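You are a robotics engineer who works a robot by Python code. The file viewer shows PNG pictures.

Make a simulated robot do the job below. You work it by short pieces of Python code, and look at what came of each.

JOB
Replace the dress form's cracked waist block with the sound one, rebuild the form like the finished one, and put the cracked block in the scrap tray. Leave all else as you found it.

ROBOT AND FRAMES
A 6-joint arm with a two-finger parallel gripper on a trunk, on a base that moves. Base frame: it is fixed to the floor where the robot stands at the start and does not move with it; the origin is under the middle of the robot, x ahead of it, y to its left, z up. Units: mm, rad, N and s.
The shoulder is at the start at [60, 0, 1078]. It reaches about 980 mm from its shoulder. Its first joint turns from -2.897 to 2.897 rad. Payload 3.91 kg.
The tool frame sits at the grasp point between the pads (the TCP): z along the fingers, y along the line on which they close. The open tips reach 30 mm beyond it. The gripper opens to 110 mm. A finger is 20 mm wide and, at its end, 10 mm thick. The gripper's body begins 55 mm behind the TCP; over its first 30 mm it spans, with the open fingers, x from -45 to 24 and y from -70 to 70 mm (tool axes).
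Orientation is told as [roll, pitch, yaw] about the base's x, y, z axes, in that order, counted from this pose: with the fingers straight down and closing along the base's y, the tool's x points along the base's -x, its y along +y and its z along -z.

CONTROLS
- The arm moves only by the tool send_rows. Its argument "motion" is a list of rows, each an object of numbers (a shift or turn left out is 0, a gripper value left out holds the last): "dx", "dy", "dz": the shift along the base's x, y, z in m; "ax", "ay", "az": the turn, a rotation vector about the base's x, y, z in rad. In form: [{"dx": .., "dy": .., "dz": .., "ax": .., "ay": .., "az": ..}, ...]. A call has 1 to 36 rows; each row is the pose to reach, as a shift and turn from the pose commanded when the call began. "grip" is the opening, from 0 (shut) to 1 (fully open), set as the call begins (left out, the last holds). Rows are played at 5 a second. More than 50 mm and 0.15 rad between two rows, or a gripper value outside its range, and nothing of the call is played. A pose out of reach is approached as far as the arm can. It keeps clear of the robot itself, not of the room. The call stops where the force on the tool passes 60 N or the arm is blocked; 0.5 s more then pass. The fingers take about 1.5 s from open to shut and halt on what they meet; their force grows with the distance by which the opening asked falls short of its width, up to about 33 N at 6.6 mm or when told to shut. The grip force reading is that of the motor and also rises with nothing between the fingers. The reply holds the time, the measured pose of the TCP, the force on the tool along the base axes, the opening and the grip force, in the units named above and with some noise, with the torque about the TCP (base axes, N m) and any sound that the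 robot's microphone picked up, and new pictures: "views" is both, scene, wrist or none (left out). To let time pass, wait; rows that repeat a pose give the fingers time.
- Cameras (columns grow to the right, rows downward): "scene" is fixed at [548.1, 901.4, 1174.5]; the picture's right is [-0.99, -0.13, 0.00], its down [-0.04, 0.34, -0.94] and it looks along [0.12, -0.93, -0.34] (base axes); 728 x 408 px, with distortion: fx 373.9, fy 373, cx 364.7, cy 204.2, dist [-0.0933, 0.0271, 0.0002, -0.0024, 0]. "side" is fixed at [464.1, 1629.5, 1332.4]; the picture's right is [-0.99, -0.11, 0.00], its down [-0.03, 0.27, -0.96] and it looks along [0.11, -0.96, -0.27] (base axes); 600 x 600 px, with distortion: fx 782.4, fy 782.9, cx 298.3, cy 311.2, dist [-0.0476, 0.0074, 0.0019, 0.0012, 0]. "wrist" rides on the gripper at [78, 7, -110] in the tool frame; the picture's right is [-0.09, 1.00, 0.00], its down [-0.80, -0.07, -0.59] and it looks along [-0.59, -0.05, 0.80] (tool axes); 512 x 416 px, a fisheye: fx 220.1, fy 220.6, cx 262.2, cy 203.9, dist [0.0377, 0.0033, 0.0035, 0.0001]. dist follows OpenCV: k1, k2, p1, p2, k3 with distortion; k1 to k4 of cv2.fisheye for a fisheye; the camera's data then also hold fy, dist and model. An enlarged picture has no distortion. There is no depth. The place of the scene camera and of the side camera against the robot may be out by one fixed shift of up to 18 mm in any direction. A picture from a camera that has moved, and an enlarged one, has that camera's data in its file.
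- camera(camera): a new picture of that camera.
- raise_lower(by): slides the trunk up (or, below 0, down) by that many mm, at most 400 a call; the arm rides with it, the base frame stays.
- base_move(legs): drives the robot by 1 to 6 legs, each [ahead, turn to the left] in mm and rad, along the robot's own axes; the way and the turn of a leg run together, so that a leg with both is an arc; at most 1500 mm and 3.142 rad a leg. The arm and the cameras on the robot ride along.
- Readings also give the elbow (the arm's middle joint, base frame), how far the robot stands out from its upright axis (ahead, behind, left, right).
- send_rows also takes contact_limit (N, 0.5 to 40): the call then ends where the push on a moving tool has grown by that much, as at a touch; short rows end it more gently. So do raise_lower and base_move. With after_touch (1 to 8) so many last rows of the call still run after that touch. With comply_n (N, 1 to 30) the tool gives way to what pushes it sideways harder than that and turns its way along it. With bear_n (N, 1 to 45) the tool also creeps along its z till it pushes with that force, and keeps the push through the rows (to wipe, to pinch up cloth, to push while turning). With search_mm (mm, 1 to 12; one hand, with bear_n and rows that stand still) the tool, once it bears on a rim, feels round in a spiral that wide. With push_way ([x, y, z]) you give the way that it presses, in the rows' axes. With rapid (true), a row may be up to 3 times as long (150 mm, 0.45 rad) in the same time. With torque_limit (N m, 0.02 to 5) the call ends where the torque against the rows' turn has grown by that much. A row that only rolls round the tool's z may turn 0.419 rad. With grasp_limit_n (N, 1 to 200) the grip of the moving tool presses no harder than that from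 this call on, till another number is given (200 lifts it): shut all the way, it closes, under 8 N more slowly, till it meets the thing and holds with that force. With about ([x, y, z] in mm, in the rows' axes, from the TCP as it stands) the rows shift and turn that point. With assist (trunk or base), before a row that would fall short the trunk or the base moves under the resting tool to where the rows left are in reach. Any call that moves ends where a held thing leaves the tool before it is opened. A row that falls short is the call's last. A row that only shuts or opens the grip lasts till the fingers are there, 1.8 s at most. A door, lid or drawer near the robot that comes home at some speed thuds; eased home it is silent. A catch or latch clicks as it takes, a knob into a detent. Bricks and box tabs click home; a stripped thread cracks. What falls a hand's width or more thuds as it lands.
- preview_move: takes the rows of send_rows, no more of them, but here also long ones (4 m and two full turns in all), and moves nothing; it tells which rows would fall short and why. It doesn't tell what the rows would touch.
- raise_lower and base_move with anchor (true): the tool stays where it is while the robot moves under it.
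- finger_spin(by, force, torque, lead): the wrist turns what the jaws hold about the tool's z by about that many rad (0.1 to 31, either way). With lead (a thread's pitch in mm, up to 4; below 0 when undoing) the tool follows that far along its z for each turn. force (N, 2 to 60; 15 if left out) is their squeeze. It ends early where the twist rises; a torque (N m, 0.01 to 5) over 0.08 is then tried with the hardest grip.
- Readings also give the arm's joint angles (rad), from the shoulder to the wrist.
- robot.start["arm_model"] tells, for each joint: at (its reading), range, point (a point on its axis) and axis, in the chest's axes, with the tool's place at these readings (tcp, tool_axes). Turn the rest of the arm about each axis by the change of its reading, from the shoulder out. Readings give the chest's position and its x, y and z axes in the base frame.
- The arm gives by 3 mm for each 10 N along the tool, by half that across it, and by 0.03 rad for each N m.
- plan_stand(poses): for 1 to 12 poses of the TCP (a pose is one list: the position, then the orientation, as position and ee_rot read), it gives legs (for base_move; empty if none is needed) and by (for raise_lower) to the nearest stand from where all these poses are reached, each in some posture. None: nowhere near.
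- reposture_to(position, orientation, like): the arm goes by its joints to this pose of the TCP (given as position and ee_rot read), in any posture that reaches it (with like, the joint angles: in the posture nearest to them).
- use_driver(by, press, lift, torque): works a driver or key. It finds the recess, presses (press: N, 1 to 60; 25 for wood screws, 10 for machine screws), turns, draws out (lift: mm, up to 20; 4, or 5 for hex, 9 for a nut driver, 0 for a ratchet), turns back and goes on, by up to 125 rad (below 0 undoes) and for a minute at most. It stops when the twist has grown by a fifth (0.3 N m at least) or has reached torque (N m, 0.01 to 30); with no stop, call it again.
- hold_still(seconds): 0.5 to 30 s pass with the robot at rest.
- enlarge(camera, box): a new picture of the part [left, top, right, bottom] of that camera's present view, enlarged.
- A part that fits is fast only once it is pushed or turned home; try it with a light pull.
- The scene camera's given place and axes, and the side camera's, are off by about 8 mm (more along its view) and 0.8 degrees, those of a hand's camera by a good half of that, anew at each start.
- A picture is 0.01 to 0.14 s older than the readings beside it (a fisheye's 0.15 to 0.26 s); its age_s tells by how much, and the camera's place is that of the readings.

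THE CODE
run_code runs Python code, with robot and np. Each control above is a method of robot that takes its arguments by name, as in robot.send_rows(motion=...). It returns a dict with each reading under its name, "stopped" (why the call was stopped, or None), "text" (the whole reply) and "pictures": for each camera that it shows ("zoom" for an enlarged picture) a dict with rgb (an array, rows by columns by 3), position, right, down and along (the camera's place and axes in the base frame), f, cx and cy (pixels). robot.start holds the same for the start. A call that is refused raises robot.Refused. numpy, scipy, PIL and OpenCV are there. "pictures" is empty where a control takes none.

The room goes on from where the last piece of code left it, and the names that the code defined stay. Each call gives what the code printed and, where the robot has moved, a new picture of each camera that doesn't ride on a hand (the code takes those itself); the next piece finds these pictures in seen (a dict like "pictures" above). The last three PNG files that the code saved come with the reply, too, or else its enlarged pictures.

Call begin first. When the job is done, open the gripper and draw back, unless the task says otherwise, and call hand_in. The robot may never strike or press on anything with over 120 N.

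Request:
begin()

```text
The code runs in /workdir/runs/start0.
time_s: 0.0
position: [345.1, -335.2, 1149.6]
ee_rot: [-0.001, 0.001, 0.0]
force: [0.6, -0.2, 0.2]
wrist_torque: [-0.02, -0.02, 0.01]
opening: 110.3
grip_force: 0.0
joint angles: [0.867, 0.12, 0.0, 1.869, 0.0, 1.15, -0.867]
elbow: [116.5, -63.5, 1469.2]
trunk travel left (down, up): [-503.0, 107.0]
robot x, y, heading: [3.8, 0.2, -0.001]
stands out: [400.0, 260.0, 263.0, 405.0]
chest position: [-0.5, -0.4, 1079.1]
chest axes: [[1.0, 0.0, 0.0], [0.0, 1.0, 0.0], [0.0, 0.0, 1.0]]
at 0 s; pictures: scene, side
```

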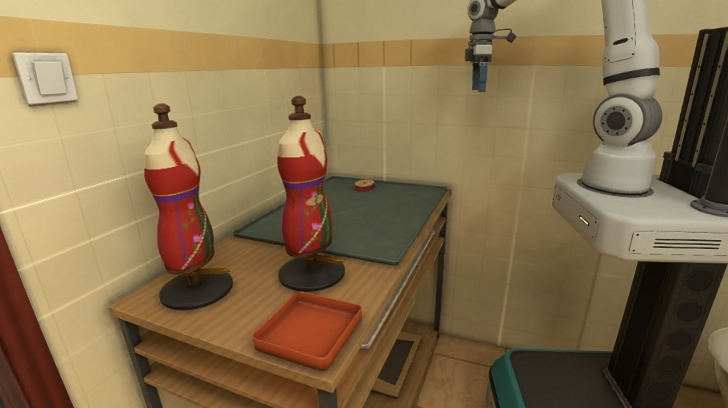

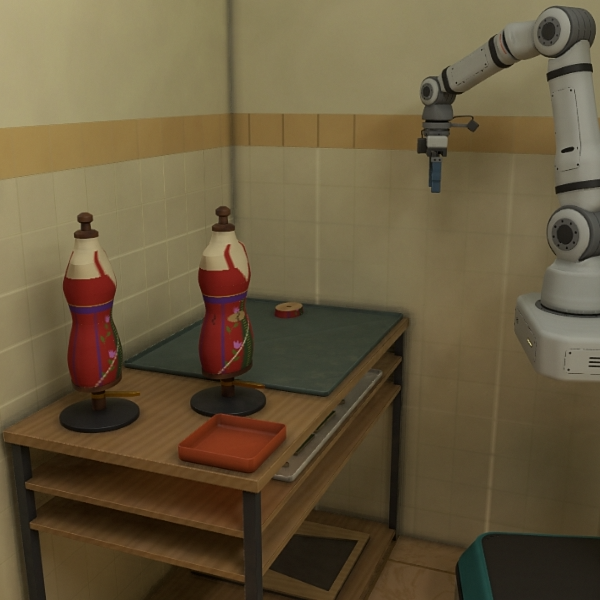

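```python
from PIL import Image
import json
print({k:v for k,v in robot.start.items() if k not in('pictures','text')})
def save(p,name):
    Image.fromarray(np.asarray(p['rgb']).astype(np.uint8)).save(name)
r=robot.enlarge(camera='side',box=[40,190,280,440]); print(r['text']); save(r['pictures']['zoom'],'a.png')
r=robot.enlarge(camera='scene',box=[240,85,380,300]); save(r['pictures']['zoom'],'b.png')
r=robot.camera(camera='wrist'); save(r['pictures']['wrist'],'c.png')
print({k:v for k,v in r['pictures']['wrist'].items() if k!='rgb'})
```

```text
{'stopped': None, 'time_s': 0.0, 'position': [345.1, -335.2, 1149.6], 'ee_rot': [-0.001, 0.001, 0.0], 'force': [0.6, -0.2, 0.2], 'wrist_torque': [-0.02, -0.02, 0.01], 'opening': 110.3, 'grip_force': 0.0, 'joint angles': [0.867, 0.12, 0.0, 1.869, 0.0, 1.15, -0.867], 'elbow': [116.5, -63.5, 1469.2], 'trunk travel left (down, up)': [-503.0, 107.0], 'robot x, y, heading': [3.8, 0.2, -0.001], 'stands out': [400.0, 260.0, 263.0, 405.0], 'chest position': [-0.5, -0.4, 1079.1], 'chest axes': [[1.0, 0.0, 0.0], [0.0, 1.0, 0.0], [0.0, 0.0, 1.0]], 'arm_model': {'at': [0.86673, 0.1213, 0.0, 1.86995, -0.00017, 1.15035, -0.86673], 'range': [[-2.86234, 2.86234], [-1.46608, 2.05949], [0.0, 0.0], [0.03491, 2.56563], [-2.86234, 2.86234], [-2.00713, 2.00713], [-3.00197, 3.00197]], 'point': [[60.0, 0.0, -159.8], [60.0, 0.0, 0.2], [69.3, -11.1, 119.3], [115.5, -65.5, 392.7], [195.5, -159.6, 378.8], [344.2, -334.7, 276.1], [344.2, -334.7, 206.1]], 'axis': [[0.0, 0.0, -1.0], [0.7622, 0.6473, 0.0], [0.0, 0.0, 0.0], [0.7622, 0.6473, 0.0], [0.5909, -0.6958, -0.4081], [0.7622, 0.6473, -0.0001], [-0.0001, -0.0001, -1.0]], 'slides': [False, False, False, False, False, False, False], 'tcp': [344.2, -334.7, 71.1], 'tool_axes': [[-1.0, 0.0, 0.0001], [0.0, 1.0,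 -0.0001], [-0.0001, -0.0001, -1.0]]}}
2.38 times; it has an f, cx and cy of its own
{'position': array([ 266. , -327.2, 1259.5]), 'right': array([8.780e-02, 9.961e-01, 7.000e-04]), 'down': array([ 0.8006, -0.0709,  0.5951]), 'along': array([ 0.5929, -0.0517, -0.8037]), 'f': 220.1, 'cx': 262.2, 'cy': 203.9, 'fy': 220.6, 'dist': array([0.0377, 0.0033, 0.0035, 0.0001]), 'model': 'fisheye', 'age_s': 0.179}
at 0 s; pictures: a.png, b.png, c.png
```

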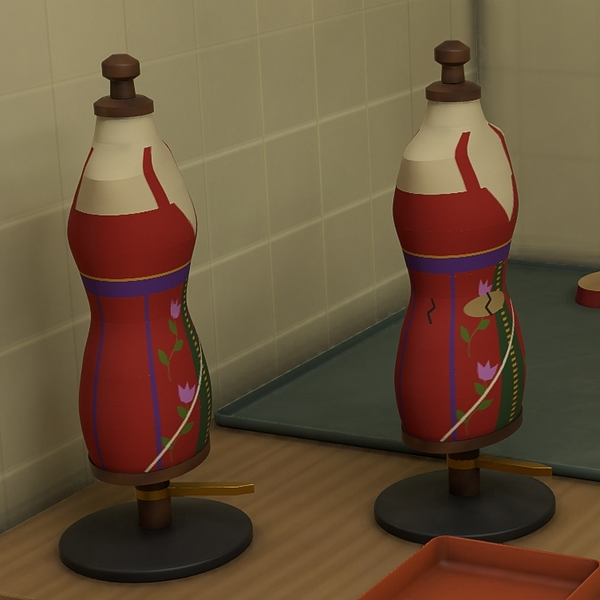

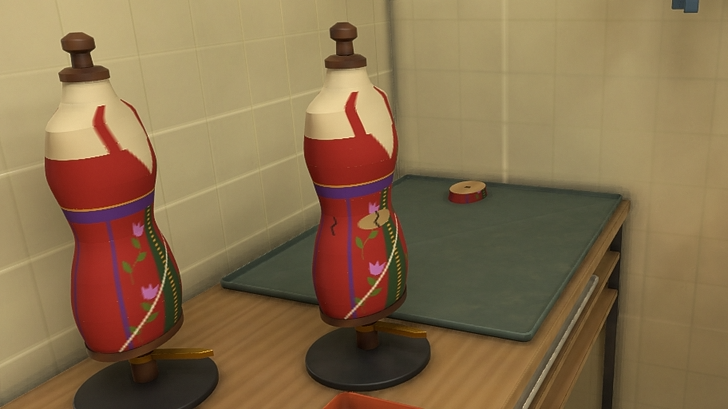

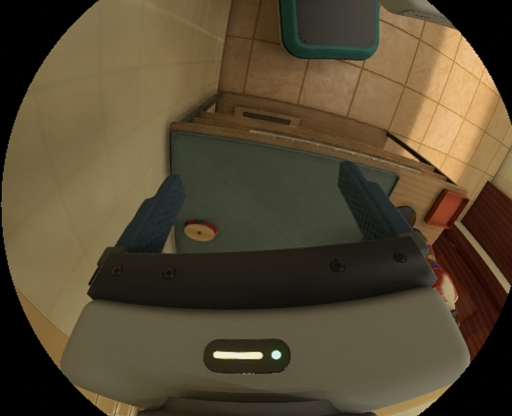

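```python
r=robot.enlarge(camera='side',box=[170,195,280,305]); save(r['pictures']['zoom'],'a.png'); print({k:v for k,v in r['pictures']['zoom'].items() if k!='rgb'})
r=robot.enlarge(camera='side',box=[165,295,295,425]); save(r['pictures']['zoom'],'b.png')
r=robot.enlarge(camera='side',box=[255,285,325,335]); save(r['pictures']['zoom'],'c.png')
```

```text
{'position': array([ 464.1, 1629.5, 1332.4]), 'right': array([-0.9937, -0.1124,  0.    ]), 'down': array([-0.0301,  0.2666, -0.9633]), 'along': array([ 0.1082, -0.9572, -0.2683]), 'f': 4250.5, 'cx': 699.5, 'cy': 633.3, 'age_s': 0.089}
at 0 s; pictures: a.png, b.png, c.png
```

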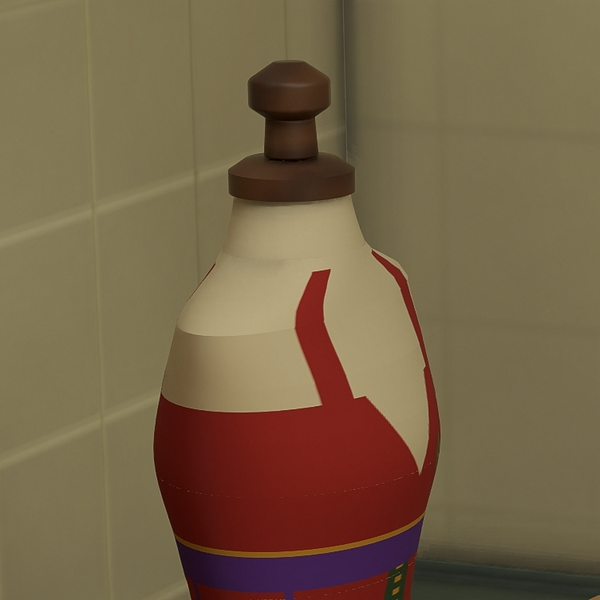

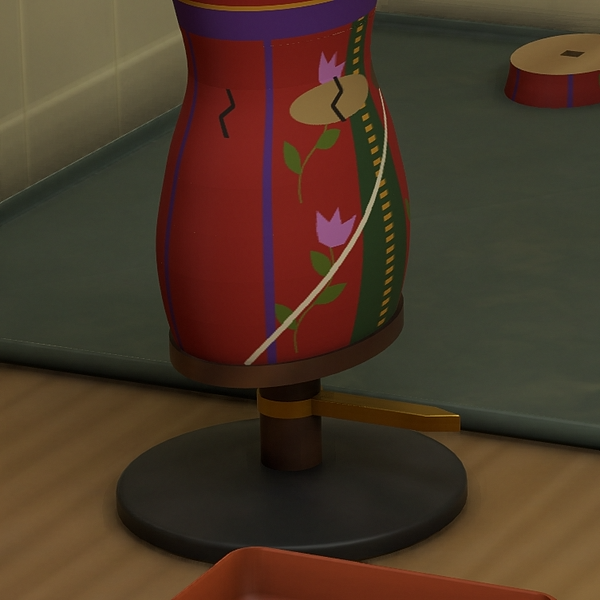

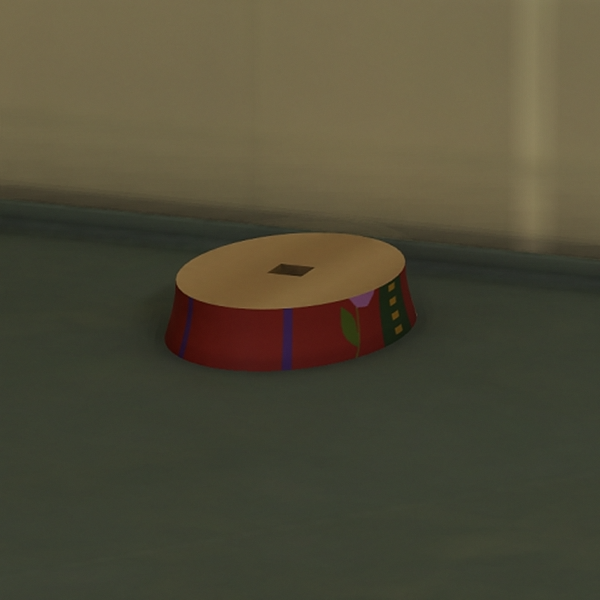

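```python
r=robot.enlarge(camera='scene',box=[240,90,370,200]); save(r['pictures']['zoom'],'a.png')
r=robot.enlarge(camera='scene',box=[240,180,370,295]); save(r['pictures']['zoom'],'b.png')
r=robot.enlarge(camera='scene',box=[120,180,260,315]); save(r['pictures']['zoom'],'c.png')
```

```text
at 0 s; pictures: a.png, b.png, c.png
```

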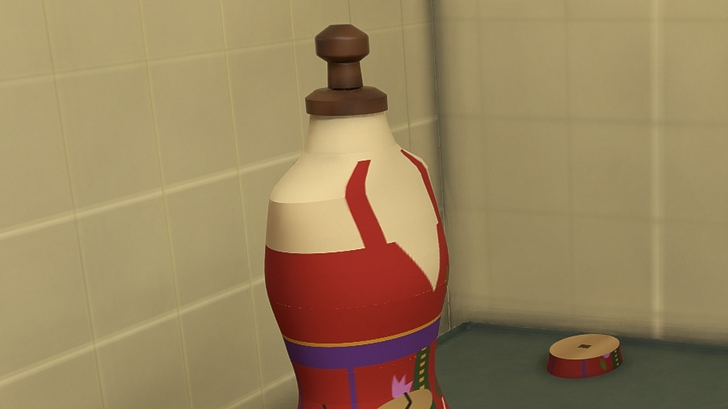

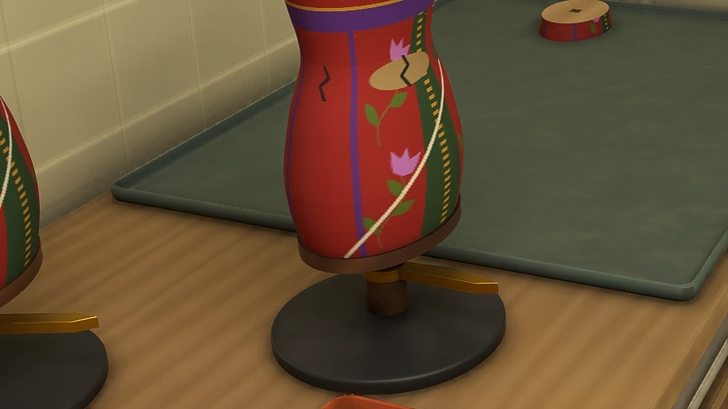

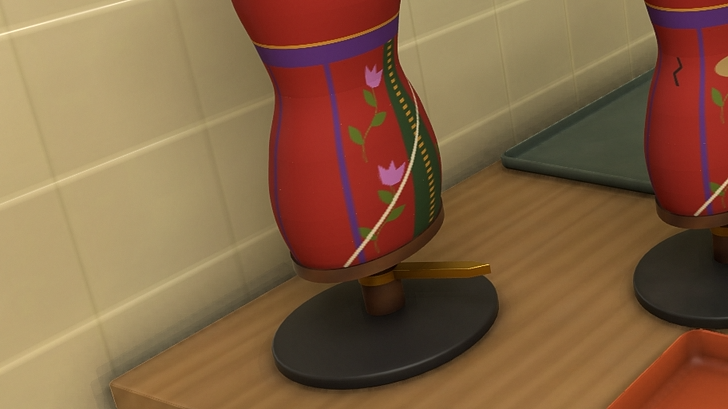

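```python
import cv2
from scipy.spatial.transform import Rotation as Rot
np.set_printoptions(precision=2,suppress=True)
def ray(p,u,v):
    f=p['f']; fy=p.get('fy',f); 
    K=np.array([[f,0,p['cx']],[0,fy,p['cy']],[0,0,1.]])
    pt=np.array([[[u,v]]],float)
    if p.get('model')=='fisheye':
        xy=cv2.fisheye.undistortPoints(pt,K,np.array(p['dist'],float))[0,0]
    elif p.get('dist') is not None:
        xy=cv2.undistortPoints(pt,K,np.array(p['dist'],float))[0,0]
    else: xy=np.array([(u-p['cx'])/f,(v-p['cy'])/fy])
    d=xy[0]*np.array(p['right'])+xy[1]*np.array(p['down'])+np.array(p['along'])
    return np.array(p['position'],float),d/np.linalg.norm(d)
def proj(p,X):
    X=np.atleast_2d(np.array(X,float))-np.array(p['position'])
    M=np.array([p['right'],p['down'],p['along']]); Xc=X@M.T
    f=p['f']; fy=p.get('fy',f)
    K=np.array([[f,0,p['cx']],[0,fy,p['cy']],[0,0,1.]])
    if p.get('model')=='fisheye':
        r=np.hypot(Xc[:,0],Xc[:,1]); th=np.arctan2(r,Xc[:,2]); k=p['dist']
        td=th*(1+k[0]*th**2+k[1]*th**4+k[2]*th**6+k[3]*th**8)
        return np.c_[f*td*Xc[:,0]/np.maximum(r,1e-9)+p['cx'],fy*td*Xc[:,1]/np.maximum(r,1e-9)+p['cy']]
    d=np.array(p['dist'],float) if p.get('dist') is not None else np.zeros(5)
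    return cv2.projectPoints(Xc,np.zeros(3),np.zeros(3),K,d)[0][:,0]
def tri(rays):
    A=np.zeros((3,3));b=np.zeros(3)
    for o,d in rays:
        P=np.eye(3)-np.outer(d,d);A+=P;b+=P@o
    X=np.linalg.solve(A,b)
    return X,[round(float(np.linalg.norm(np.cross(X-o,d))),1) for o,d in rays]
def onz(p,u,v,z):
    o,d=ray(p,u,v); return o+d*(z-o[2])/d[2]
S=robot.camera(camera='scene')['pictures']['scene']; D=robot.camera(camera='side')['pictures']['side']; W0=robot.camera(camera='wrist')['pictures']['wrist']
print({k:v for k,v in S.items() if k!='rgb'})
print('block',tri([ray(S,364,183),ray(D,289,306.5),ray(W0,200,230)]))
print('knob',tri([ray(S,298,96),ray(D,223,206)]))
print('knob2',tri([ray(S,161,103),ray(D,85,212)]))
print('table corner near',tri([ray(S,332,384),ray(D,259,482),ray(W0,467,194)]))
print('table corner far',tri([ray(S,451,189),ray(D,409,318),ray(W0,172,124)]))
print('mat corner',tri([ray(S,398,263),ray(D,328,394),ray(W0,398,176)]))
```

```text
{'position': array([ 548.1,  901.4, 1174.5]), 'right': array([-0.99, -0.13,  0.  ]), 'down': array([-0.04,  0.34, -0.94]), 'along': array([ 0.12, -0.93, -0.34]), 'f': 373.9, 'cx': 364.7, 'cy': 204.2, 'fy': 373.0, 'dist': array([-0.09,  0.03,  0.  , -0.  ,  0.  ]), 'model': 'radial', 'age_s': 0.065}
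block (array([ 745.51, -580.65,  724.96]), [4.8, 4.1, 4.7])
knob (array([ 773.35,  175.26, 1125.77]), [1.8, 1.8])
knob2 (array([1014.65,  256.47, 1121.71]), [2.8, 2.8])
table corner near (array([670.36, 457.68, 707.7 ]), [13.8, 8.0, 21.6])
table corner far (array([ 389.27, -577.15,  707.13]), [3.5, 3.4, 1.5])
mat corner (array([580.51,  71.09, 717.14]), [8.0, 4.9, 12.9])
at 0 s; pictures: none, as the robot has not moved
```

```python
r=robot.enlarge(camera='side',box=[385,70,515,200]); G=r['pictures']['zoom']; save(G,'a.png')
r=robot.enlarge(camera='scene',box=[420,0,570,100]); save(r['pictures']['zoom'],'b.png')
for n,(a,b) in {'tc near':((332,384),(259,482)),'tc far':((451,189),(409,318)),'tc back':((110,305),(2,433)),'mat near':((398,263),(328,394)),'mat back':((233,234),(125,364)),'mat far':((448,187),(403,314)),'tray1':((301,292),(217,414)),'tray2':((362,307),(287,424)),'tray3':((324,358),(251,459)),'tray4':((253,335),(178,446))}.items():
    print(n,onz(S,*a,705),onz(D,*b,705),tri([ray(S,*a),ray(D,*b)]))
```

```text
tc near [657.73 464.5  705.  ] [662.89 458.74 705.  ] (array([658.76, 469.57, 710.57]), [2.3, 2.3])
tc far [ 385.64 -593.7   705.  ] [ 389.9  -572.25  705.  ] (array([ 388.6 , -576.55,  707.07]), [3.4, 3.4])
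tc back [1174.7   329.85  705.  ] [1187.37  323.3   705.  ] (array([1187.92,  319.17,  699.69]), [3.7, 3.7])
mat near [573.62  55.73 705.  ] [578.18  47.69 705.  ] (array([574.25,  82.13, 719.14]), [1.5, 1.5])
mat back [1074.56  -55.25  705.  ] [1079.47  -91.16  705.  ] (array([1044.2 ,    2.81,  736.4 ]), [3.3, 3.3])
mat far [ 395.9  -619.98  705.  ] [ 406.54 -613.28  705.  ] (array([ 408.43, -503.53,  738.31]), [2.7, 2.7])
tray1 [781.37 216.55 705.  ] [794.02 182.88 705.  ] (array([772.  , 258.27, 735.63]), [5.2, 5.2])
tray2 [638.97 253.67 705.  ] [646.33 216.11 705.  ] (array([632.2 , 313.3 , 748.16]), [1.6, 1.6])
tray3 [683.58 409.53 705.  ] [690.79 375.57 705.  ] (array([675.93, 445.46, 739.6 ]), [2.3, 2.3])
tray4 [829.56 370.19 705.  ] [834.1  338.57 705.  ] (array([813.78, 403.29, 735.36]), [2.1, 2.1])
at 0 s; pictures: a.png, b.png
```

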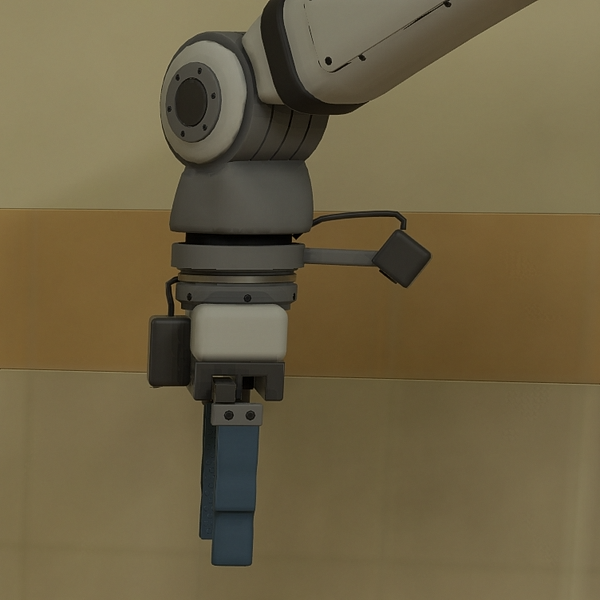

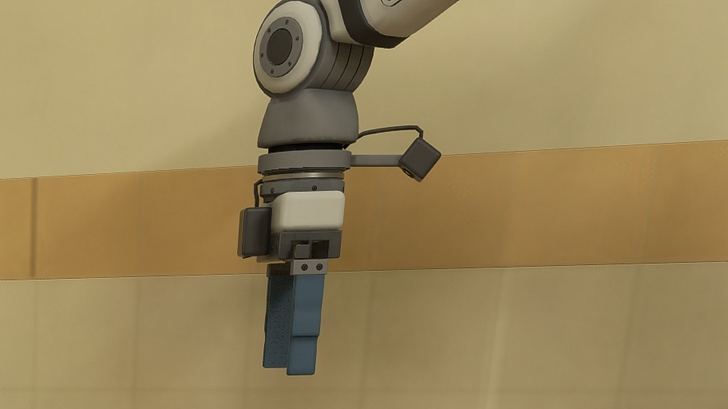

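```python
R0=np.diag([-1.,1,-1])
def Rof(e): return Rot.from_euler('xyz',e).as_matrix()@R0
def eul(R): return Rot.from_matrix(R@R0.T).as_euler('xyz')
def Rt(head,pitch,camtop=False):
    # fingers point along heading 'head' (rad), 'pitch' below horizontal (deg)
    p=np.radians(pitch)
    z=np.array([np.cos(head)*np.cos(p),np.sin(head)*np.cos(p),-np.sin(p)])
    y=np.array([-np.sin(head),np.cos(head),0.])
    if camtop: y=-y
    return np.c_[np.cross(y,z),y,z]
print(Rt(0,90), eul(Rt(0,45)), eul(Rt(0,45,True)))
r=robot.hold_still(seconds=0.5); print(r['text'])
print(robot.plan_stand(poses=[[620,200,1050]+list(eul(Rt(-0.25,50)))]))
```

```text
[[-1. -0.  0.]
 [ 0.  1.  0.]
 [-0.  0. -1.]] [ 0.   -0.79  0.  ] [0.   0.79 3.14]
time_s: 0.5
position: [345.1, -335.2, 1149.5]
ee_rot: [-0.001, 0.001, 0.0]
force: [0.4, -0.1, 0.5]
mean force: [0.41, 0.03, 0.05]
wrist_torque: [0.03, 0.02, 0.03]
opening: 110.3
grip_force: 0.0
joint angles: [0.867, 0.122, 0.0, 1.869, 0.0, 1.15, -0.867]
elbow: [116.5, -63.5, 1469.2]
trunk travel left (down, up): [-503.0, 107.0]
robot x, y, heading: [3.8, 0.2, -0.001]
stands out: [400.0, 260.0, 263.0, 405.0]
chest position: [-0.5, -0.4, 1079.1]
chest axes: [[1.0, 0.0, 0.0], [0.0, 1.0, 0.0], [0.0, 0.0, 1.0]]
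{'stopped': None, 'text': 'legs: []\nby: 0.0', 'legs': [], 'by': 0.0, 'pictures': {}}
at 1 s; pictures: scene, side
```

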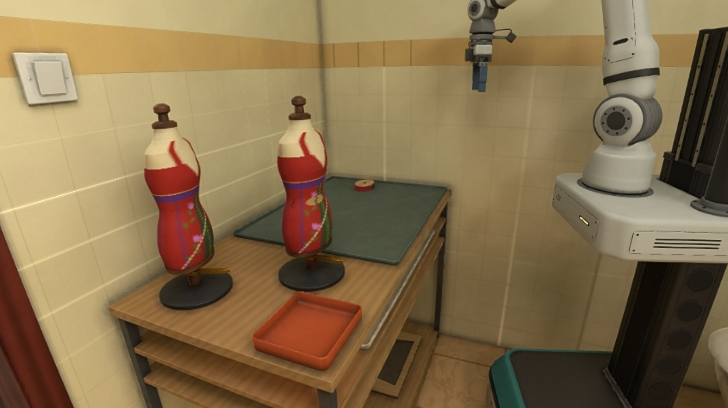

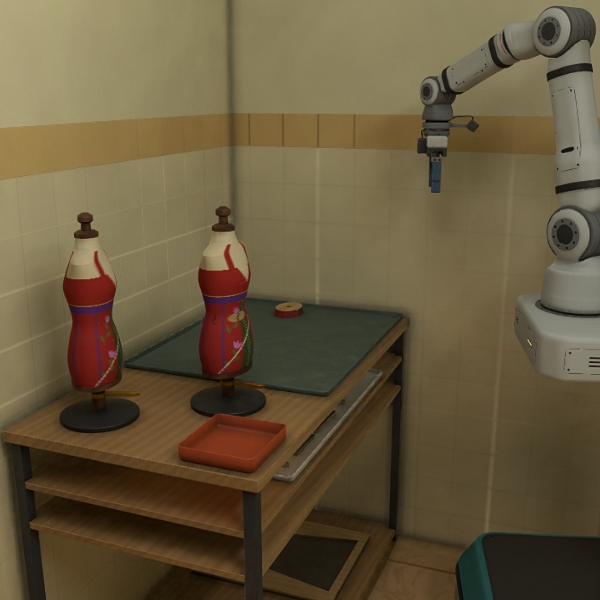

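```python
last={'r':r}
def cur():
    r=last['r']; return np.array(r['position'],float),Rof(r['ee_rot'])
def rows_to(p0,Ra,way,smm=40,srad=0.12):
    rows=[];pp,RR=p0,Ra
    for p1,R1 in way:
        p1=np.array(p1,float)
        if R1 is None: R1=RR
        rv=Rot.from_matrix(R1@RR.T).as_rotvec()
        n=max(1,int(np.ceil(max(np.linalg.norm(p1-pp)/smm,np.linalg.norm(rv)/srad))))
        for i in range(1,n+1):
            p=pp+(p1-pp)*i/n; R=Rot.from_rotvec(rv*i/n).as_matrix()@RR
            d=(p-p0)/1000; a=Rot.from_matrix(R@Ra.T).as_rotvec()
            rows.append(dict(dx=float(d[0]),dy=float(d[1]),dz=float(d[2]),ax=float(a[0]),ay=float(a[1]),az=float(a[2])))
        pp,RR=p1,R1
    return rows
def st(r,tag=''):
    print(tag,'pos',r['position'],'rot',r['ee_rot'],'F',r.get('mean force',r['force']),'T',r['wrist_torque'],'open',r['opening'],'gf',r['grip_force'],'q',r['joint angles'],'STOP' if r['stopped'] else '',r['stopped'] or '', r.get('sound',''))
def go(p,R=None,smm=40,srad=0.12,quiet=False,**kw):
    p0,Ra=cur()
    rows=rows_to(p0,Ra,[(p,R)],smm,srad)
    assert len(rows)<=36,len(rows)
    r=robot.send_rows(motion=rows,**kw); last['r']=r
    if not quiet or r['stopped']: st(r)
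    return r
def prev(way,smm=100,srad=0.4):
    p0,Ra=cur(); print(robot.preview_move(motion=rows_to(p0,Ra,way,smm,srad))['text'])
def wcam(name=None,scale=2):
    p=robot.camera(camera='wrist')['pictures']['wrist']
    if name: Image.fromarray(p['rgb']).resize((512*scale,416*scale),Image.LANCZOS).save(name)
    return p
def zoom(cam,box,name=None):
    p=robot.enlarge(camera=cam,box=[int(b) for b in box])['pictures']['zoom']
    if name: save(p,name)
    return p
prev([([450,0,1150],Rt(-0.1,70)),([600,215,1060],Rt(-0.25,45))])
```

```text
every row is in reach
at 1 s; pictures: scene, side
```

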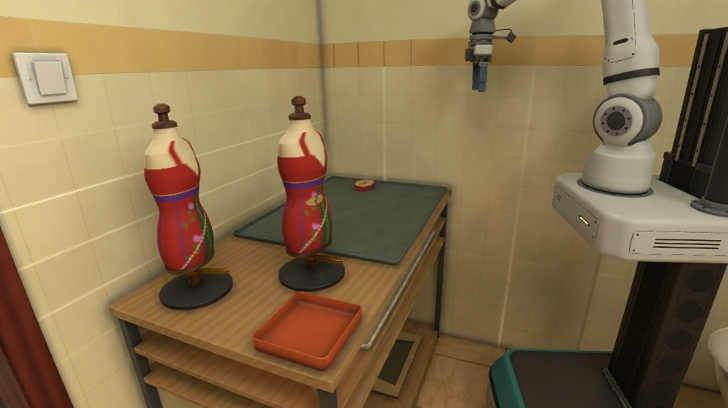

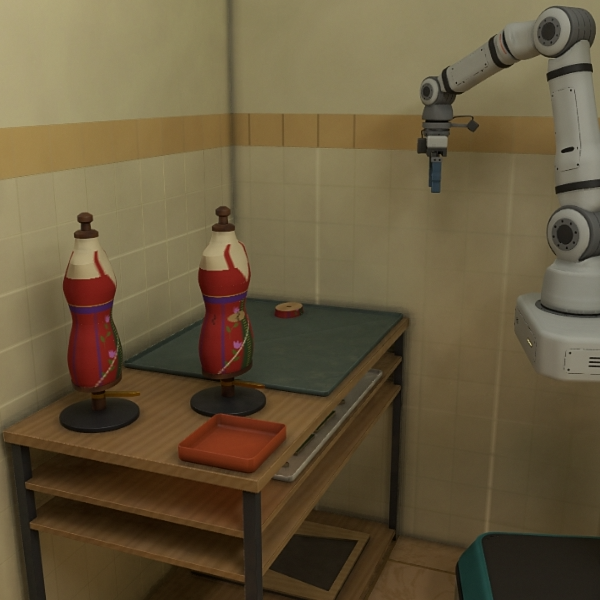

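```python
go([450,0,1150],Rt(-0.1,70)); go([600,215,1080],Rt(-0.25,45))
W1=wcam('a.png')
Z1=zoom('wrist',[180,60,340,270],'b.png'); print(Z1['rgb'].shape,{k:v for k,v in Z1.items() if k!='rgb'})
```

```text
pos [447.7, 2.9, 1152.4] rot [-0.004, -0.346, -0.105] F [-0.3, 0.1, 0.0] T [-0.01, 0.01, 0.0] open 110.3 gf 0.1 q [-0.033, -0.162, 0.0, 2.206, -0.07, 0.757, 0.18]   
 pos [597.6, 207.2, 1077.8] rot [0.004, -0.791, -0.246] F [0.1, 0.2, -1.0] T [0.0, 0.0, 0.02] open 110.3 gf 0.0 q [-0.548, 0.332, 0.0, 1.981, -1.229, 0.565, 1.792]   
(512, 512, 3) {'position': array([ 468.5,  247. , 1099.7]), 'right': array([0.3 , 0.95, 0.07]), 'down': array([ 0.12, -0.11,  0.99]), 'along': array([ 0.95, -0.29, -0.15]), 'f': 462.3, 'cx': 261.9, 'cy': 363.1, 'age_s': 0.17}
at 5 s; pictures: scene, side, a.png, b.png
```

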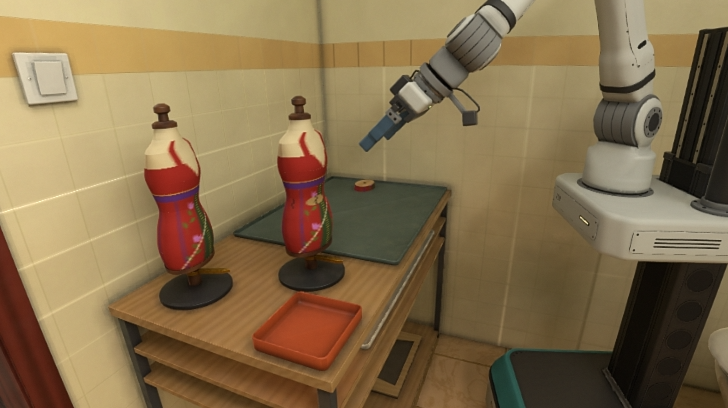

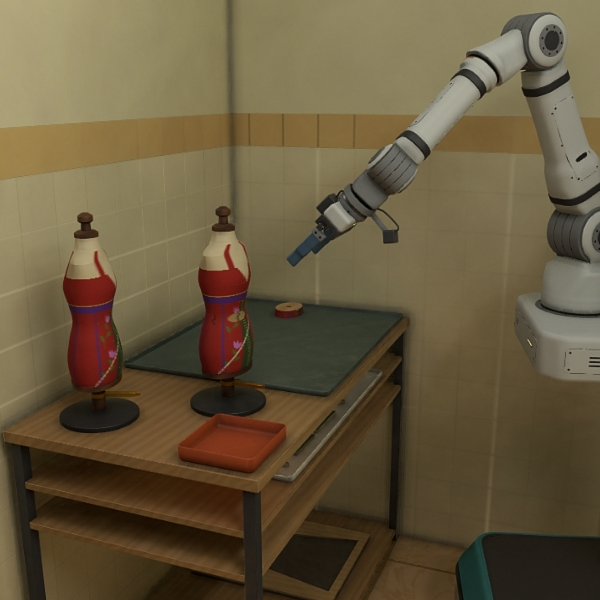

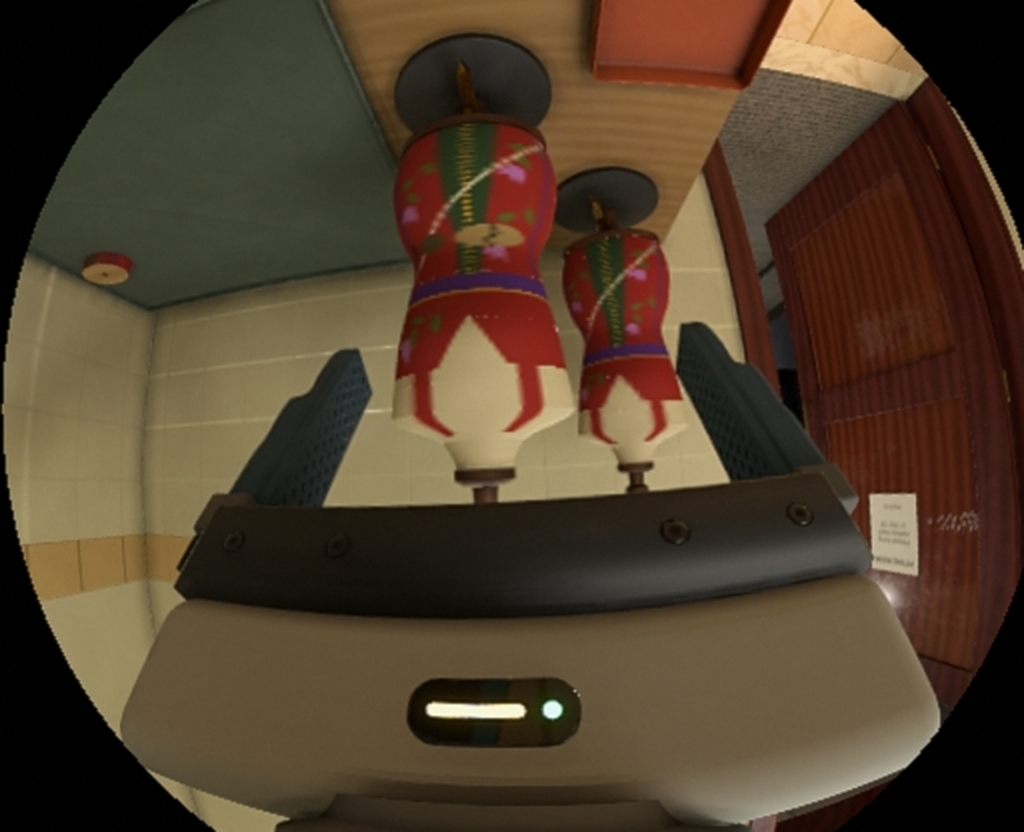

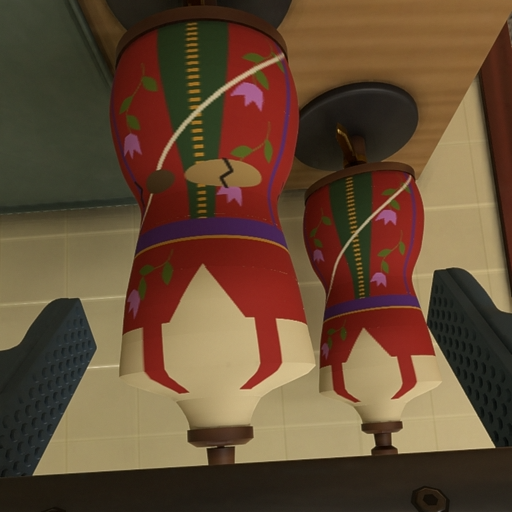

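```python
r=robot.hold_still(seconds=0.5); last['r']=r; st(r)
def savef(p,name): Image.fromarray(np.asarray(p['rgb'])[::-1,::-1]).save(name)
Za=zoom('wrist',[190,150,295,255]); savef(Za,'a.png')
Zb=zoom('wrist',[190,85,290,185]); savef(Zb,'b.png')
Zc=zoom('wrist',[185,10,295,120]); savef(Zc,'c.png')
```

```text
pos [597.7, 206.9, 1077.7] rot [0.004, -0.791, -0.245] F [0.23, -0.37, -0.03] T [-0.02, -0.03, 0.0] open 110.3 gf 0.1 q [-0.548, 0.332, 0.0, 1.983, -1.229, 0.564, 1.792]
at 5 s; pictures: scene, side, a.png, b.png, c.png
```

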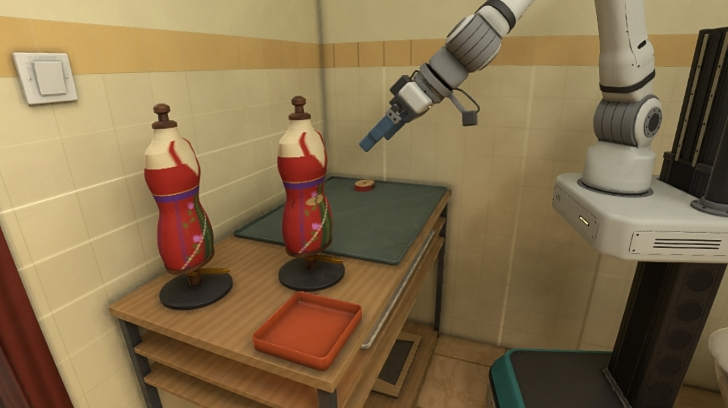

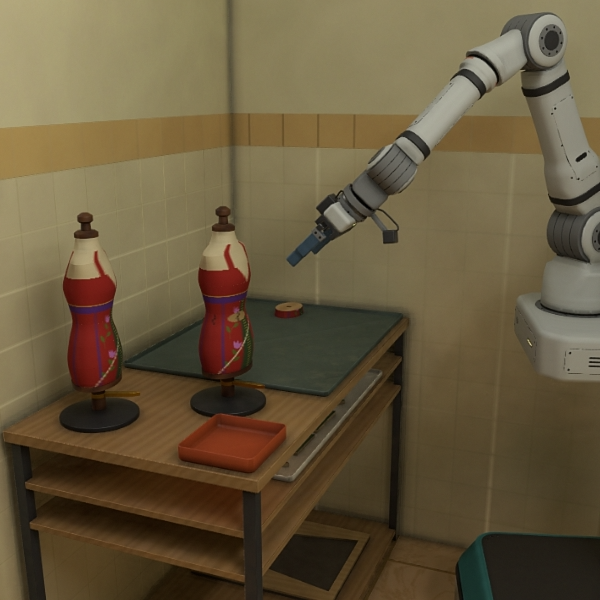

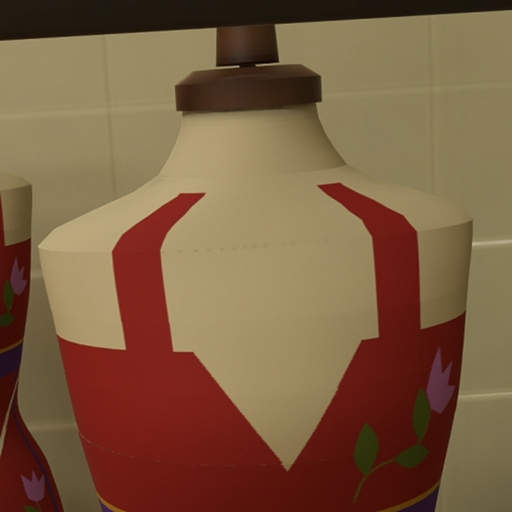

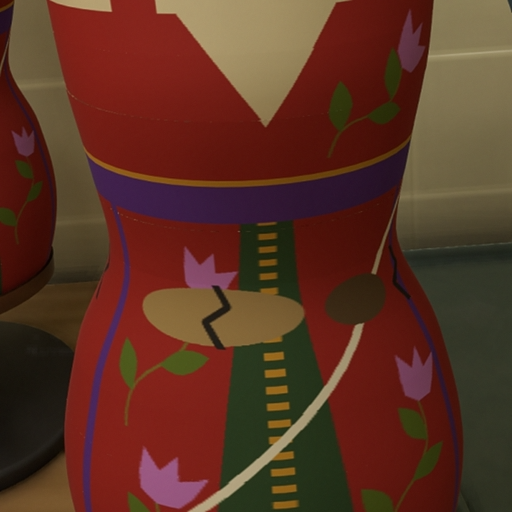

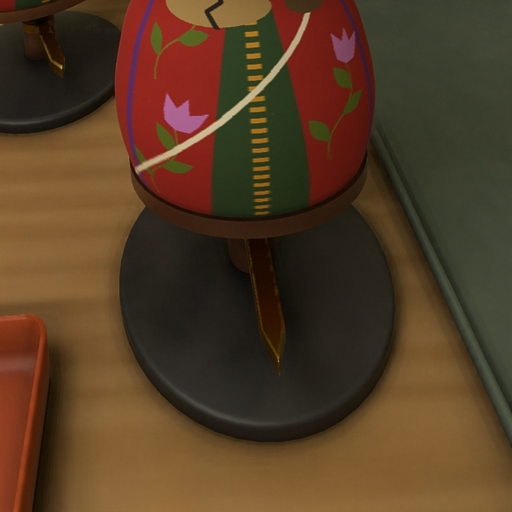

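```python
Rv=Rt(-0.25,45)
r=robot.send_rows(motion=[{'dx':0}]*3); last['r']=r; st(r)
go([600,215,1080],Rv); go([600,215,1080],Rv)
go([600,115,1080],Rv); go([600,115,1080],Rv)
go([600,215,1080],Rv,smm=10);print(last['r']['text'])
```

```text
pos [597.6, 206.9, 1077.7] rot [0.004, -0.791, -0.245] F [0.19, 0.0, -0.19] T [0.0, 0.0, -0.02] open 110.3 gf 0.0 q [-0.548, 0.332, 0.0, 1.983, -1.229, 0.565, 1.792]   
 pos [602.9, 217.4, 1079.2] rot [0.0, -0.782, -0.251] F [0.2, -0.5, 0.4] T [-0.04, 0.02, 0.01] open 110.3 gf 0.1 q [-0.56, 0.349, 0.0, 1.943, -1.175, 0.59, 1.749]   
 pos [599.2, 215.5, 1082.1] rot [0.0, -0.782, -0.251] F [-0.3, 0.7, 0.5] T [-0.05, -0.02, -0.03] open 110.3 gf 0.0 q [-0.564, 0.342, 0.0, 1.948, -1.173, 0.59, 1.747]   
 pos [597.2, 119.1, 1079.2] rot [0.001, -0.789, -0.251] F [-0.5, -0.2, -0.4] T [-0.01, -0.02, 0.01] open 110.3 gf 0.1 q [-0.37, 0.248, 0.0, 2.098, -1.337, 0.436, 1.78]   
 pos [601.1, 115.5, 1079.8] rot [0.001, -0.791, -0.251] F [0.1, 0.1, -1.5] T [0.0, 0.01, 0.0] open 110.3 gf 0.0 q [-0.361, 0.253, 0.0, 2.091, -1.337, 0.433, 1.773]   
 pos [601.7, 213.4, 1081.0] rot [-0.003, -0.785, -0.247] F [0.4, -0.5, -0.1] T [0.02, -0.02, 0.01] open 110.3 gf 0.1 q [-0.555, 0.344, 0.0, 1.953, -1.19, 0.583, 1.756]   
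time_s: 11.0
position: [601.7, 213.4, 1081.0]
ee_rot: [-0.003, -0.785, -0.247]
force: [0.4, -0.5, -0.1]
wrist_torque: [0.02, -0.02, 0.01]
opening: 110.3
grip_force: 0.1
joint angles: [-0.555, 0.344, 0.0, 1.953, -1.19, 0.583, 1.756]
elbow: [205.4, 88.8, 1443.1]
joints allow a turn about the tool's z of: [1.222, -4.712]
trunk travel left (down, up): [-503.0, 107.0]
robot x, y, heading: [3.8, 0.2, -0.001]
stands out: [645.0, 260.0, 295.0, 263.0]
chest position: [-0.2, -0.3, 1079.0]
chest axes: [[1.0, 0.0, -0.0003], [0.0, 1.0, -0.0001], [0.0003, 0.0001, 1.0]]
at 11 s; pictures: scene, side
```

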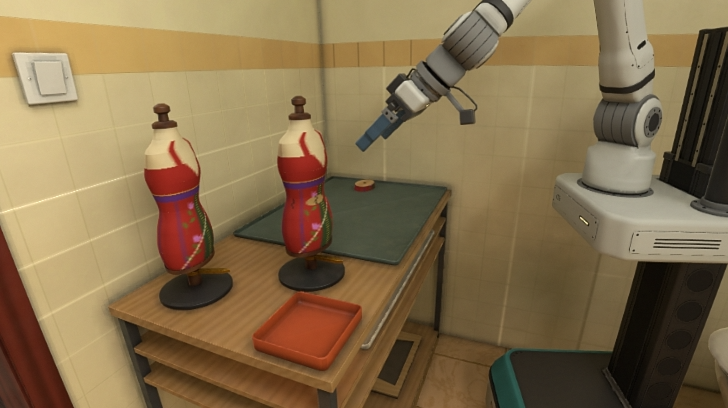

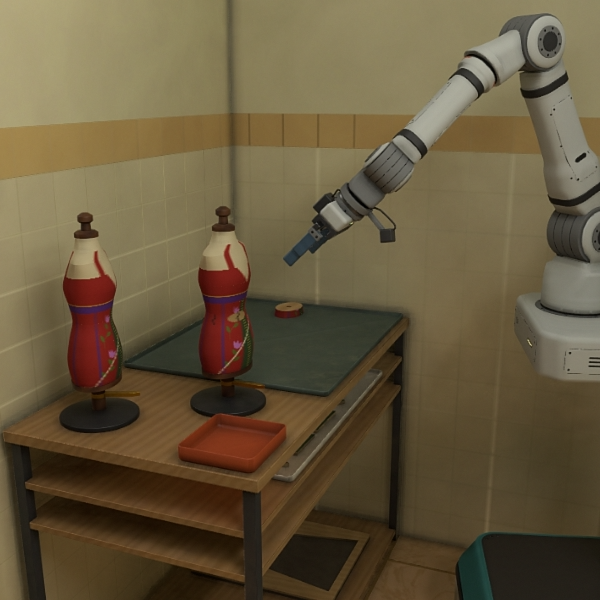

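```python
def settle(p,R,tol=0.5,rtol=0.004,n=5,gain=0.8,**kw):
    for i in range(n):
        p0,Ra=cur(); e=np.array(p,float)-p0; a=Rot.from_matrix(R@Ra.T).as_rotvec()
        if np.linalg.norm(e)<tol and np.linalg.norm(a)<rtol: break
        d=e*gain/1000; a=a*gain
        row=dict(dx=float(d[0]),dy=float(d[1]),dz=float(d[2]),ax=float(a[0]),ay=float(a[1]),az=float(a[2]))
        r=robot.send_rows(motion=[row,row],**kw); last['r']=r
        if r['stopped']: st(r); break
    return last['r']
def gos(p,R,smm=30,srad=0.1,**kw):
    r=go(p,R,smm,srad,quiet=True,**kw)
    if not r['stopped']: r=settle(p,R)
    st(r); return r
FX=np.array([773.,175])
hd=-0.25; u=np.array([np.cos(hd),np.sin(hd)])
gos([*(FX-u*110),1130],Rt(hd,45))
W2=wcam('a.png')
uv=proj(W2,[[773,175,1100],[773,175,1030]]);print(uv)
Zd=zoom('wrist',[uv[0,0]-45,uv[0,1]-45,uv[0,0]+45,uv[0,1]+45]); savef(Zd,'b.png')
Ze=zoom('wrist',[uv[1,0]-75,uv[1,1]-85,uv[1,0]+75,uv[1,1]+65]); savef(Ze,'c.png')
```

```text
pos [666.7, 203.5, 1129.7] rot [-0.005, -0.783, -0.246] F [-0.4, 0.2, -0.4] T [0.0, -0.02, -0.01] open 110.3 gf 0.1 q [-0.473, 0.389, 0.0, 1.724, -0.951, 0.611, 1.41]   
[[265.91 190.98]
 [262.23 134.92]]
at 15 s; pictures: scene, side, a.png, b.png, c.png
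```

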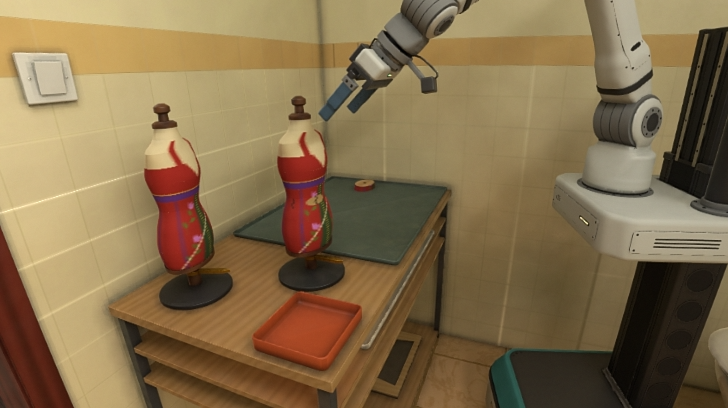

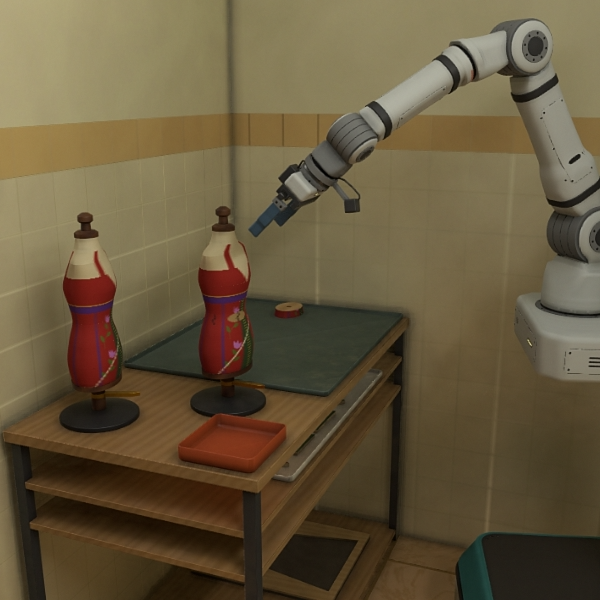

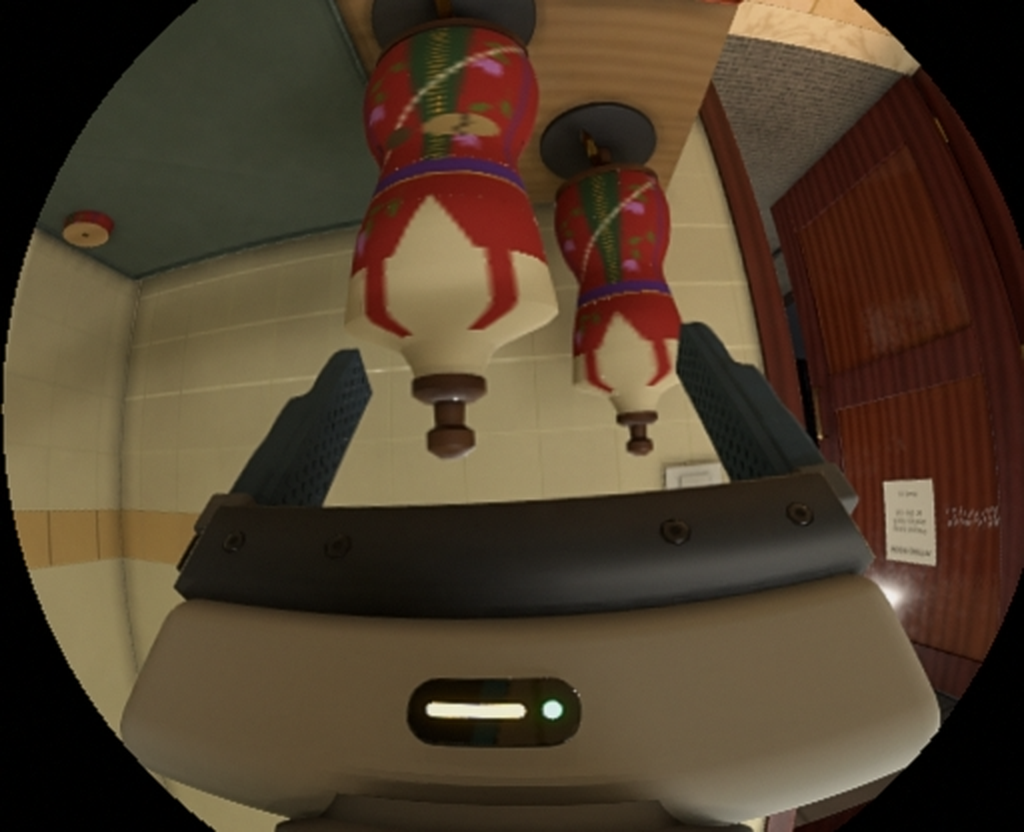

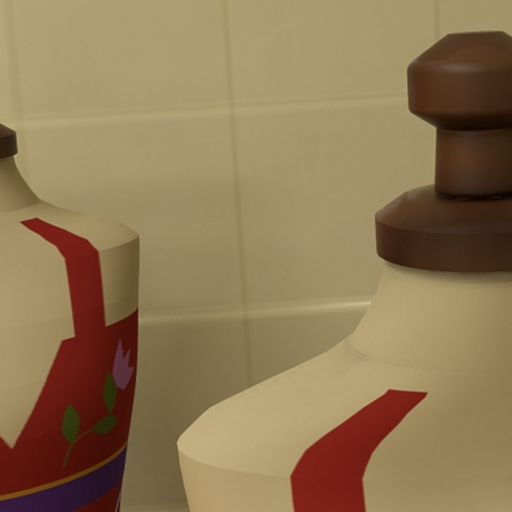

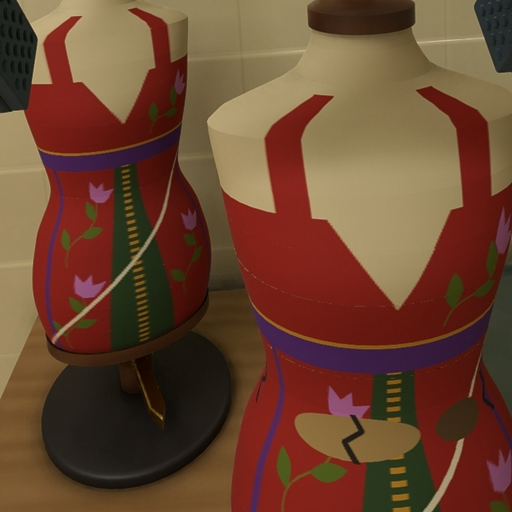

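```python
print(tri([ray(W2,225.5,227),ray(S,298,97),ray(D,223,207)]))
print('V tip',tri([ray(W2,215.5,98),ray(W1,234.5,158.5),ray(S,317.7,168.2)]))
FX=np.array([773.,140])
views=[]
def look(hd,dist,z,pitch=45):
    u=np.array([np.cos(hd),np.sin(hd)])
    gos([*(FX-u*dist),z],Rt(hd,pitch))
def zat(X,half,name=None,flip=True,cam='wrist',base=None):
    p=base or robot.camera(camera=cam)['pictures'][cam]
    uv=proj(p,X)[0]; H,Wd=p['rgb'].shape[:2]
    l=int(np.clip(uv[0]-half,0,Wd-2*half)); t=int(np.clip(uv[1]-half,0,H-2*half))
    z=zoom(cam,[l,t,l+2*half,t+2*half])
    if name: (savef if flip else save)(z,name)
    return z
look(-0.25,120,1130)
A1=zat([*FX,1085],50,'a.png'); A2=zat([*FX,970],65,'b.png')
look(0.6,130,1130)
B0=wcam(); B1=zat([*FX,1085],50,'c.png'); B2=zat([*FX,970],65)
```

```text
(array([ 788.59,  116.16, 1123.81]), [12.5, 7.0, 7.8])
V tip (array([756.32, 120.05, 972.  ]), [3.1, 9.4, 6.8])
 pos [657.6, 170.7, 1130.9] rot [0.006, -0.786, -0.25] F [-0.1, -0.4, -0.1] T [-0.01, 0.0, -0.01] open 110.3 gf 0.0 q [-0.421, 0.337, 0.0, 1.801, -0.97, 0.553, 1.403]   
 pos [666.2, 68.4, 1129.5] rot [-0.008, -0.78, 0.605] F [0.2, -0.2, 0.7] T [0.02, 0.04, -0.02] open 110.3 gf 0.0 q [0.026, 0.309, 0.0, 1.852, 0.986, 0.513, -1.396]
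at 24 s; pictures: scene, side, a.png, b.png, c.png
```

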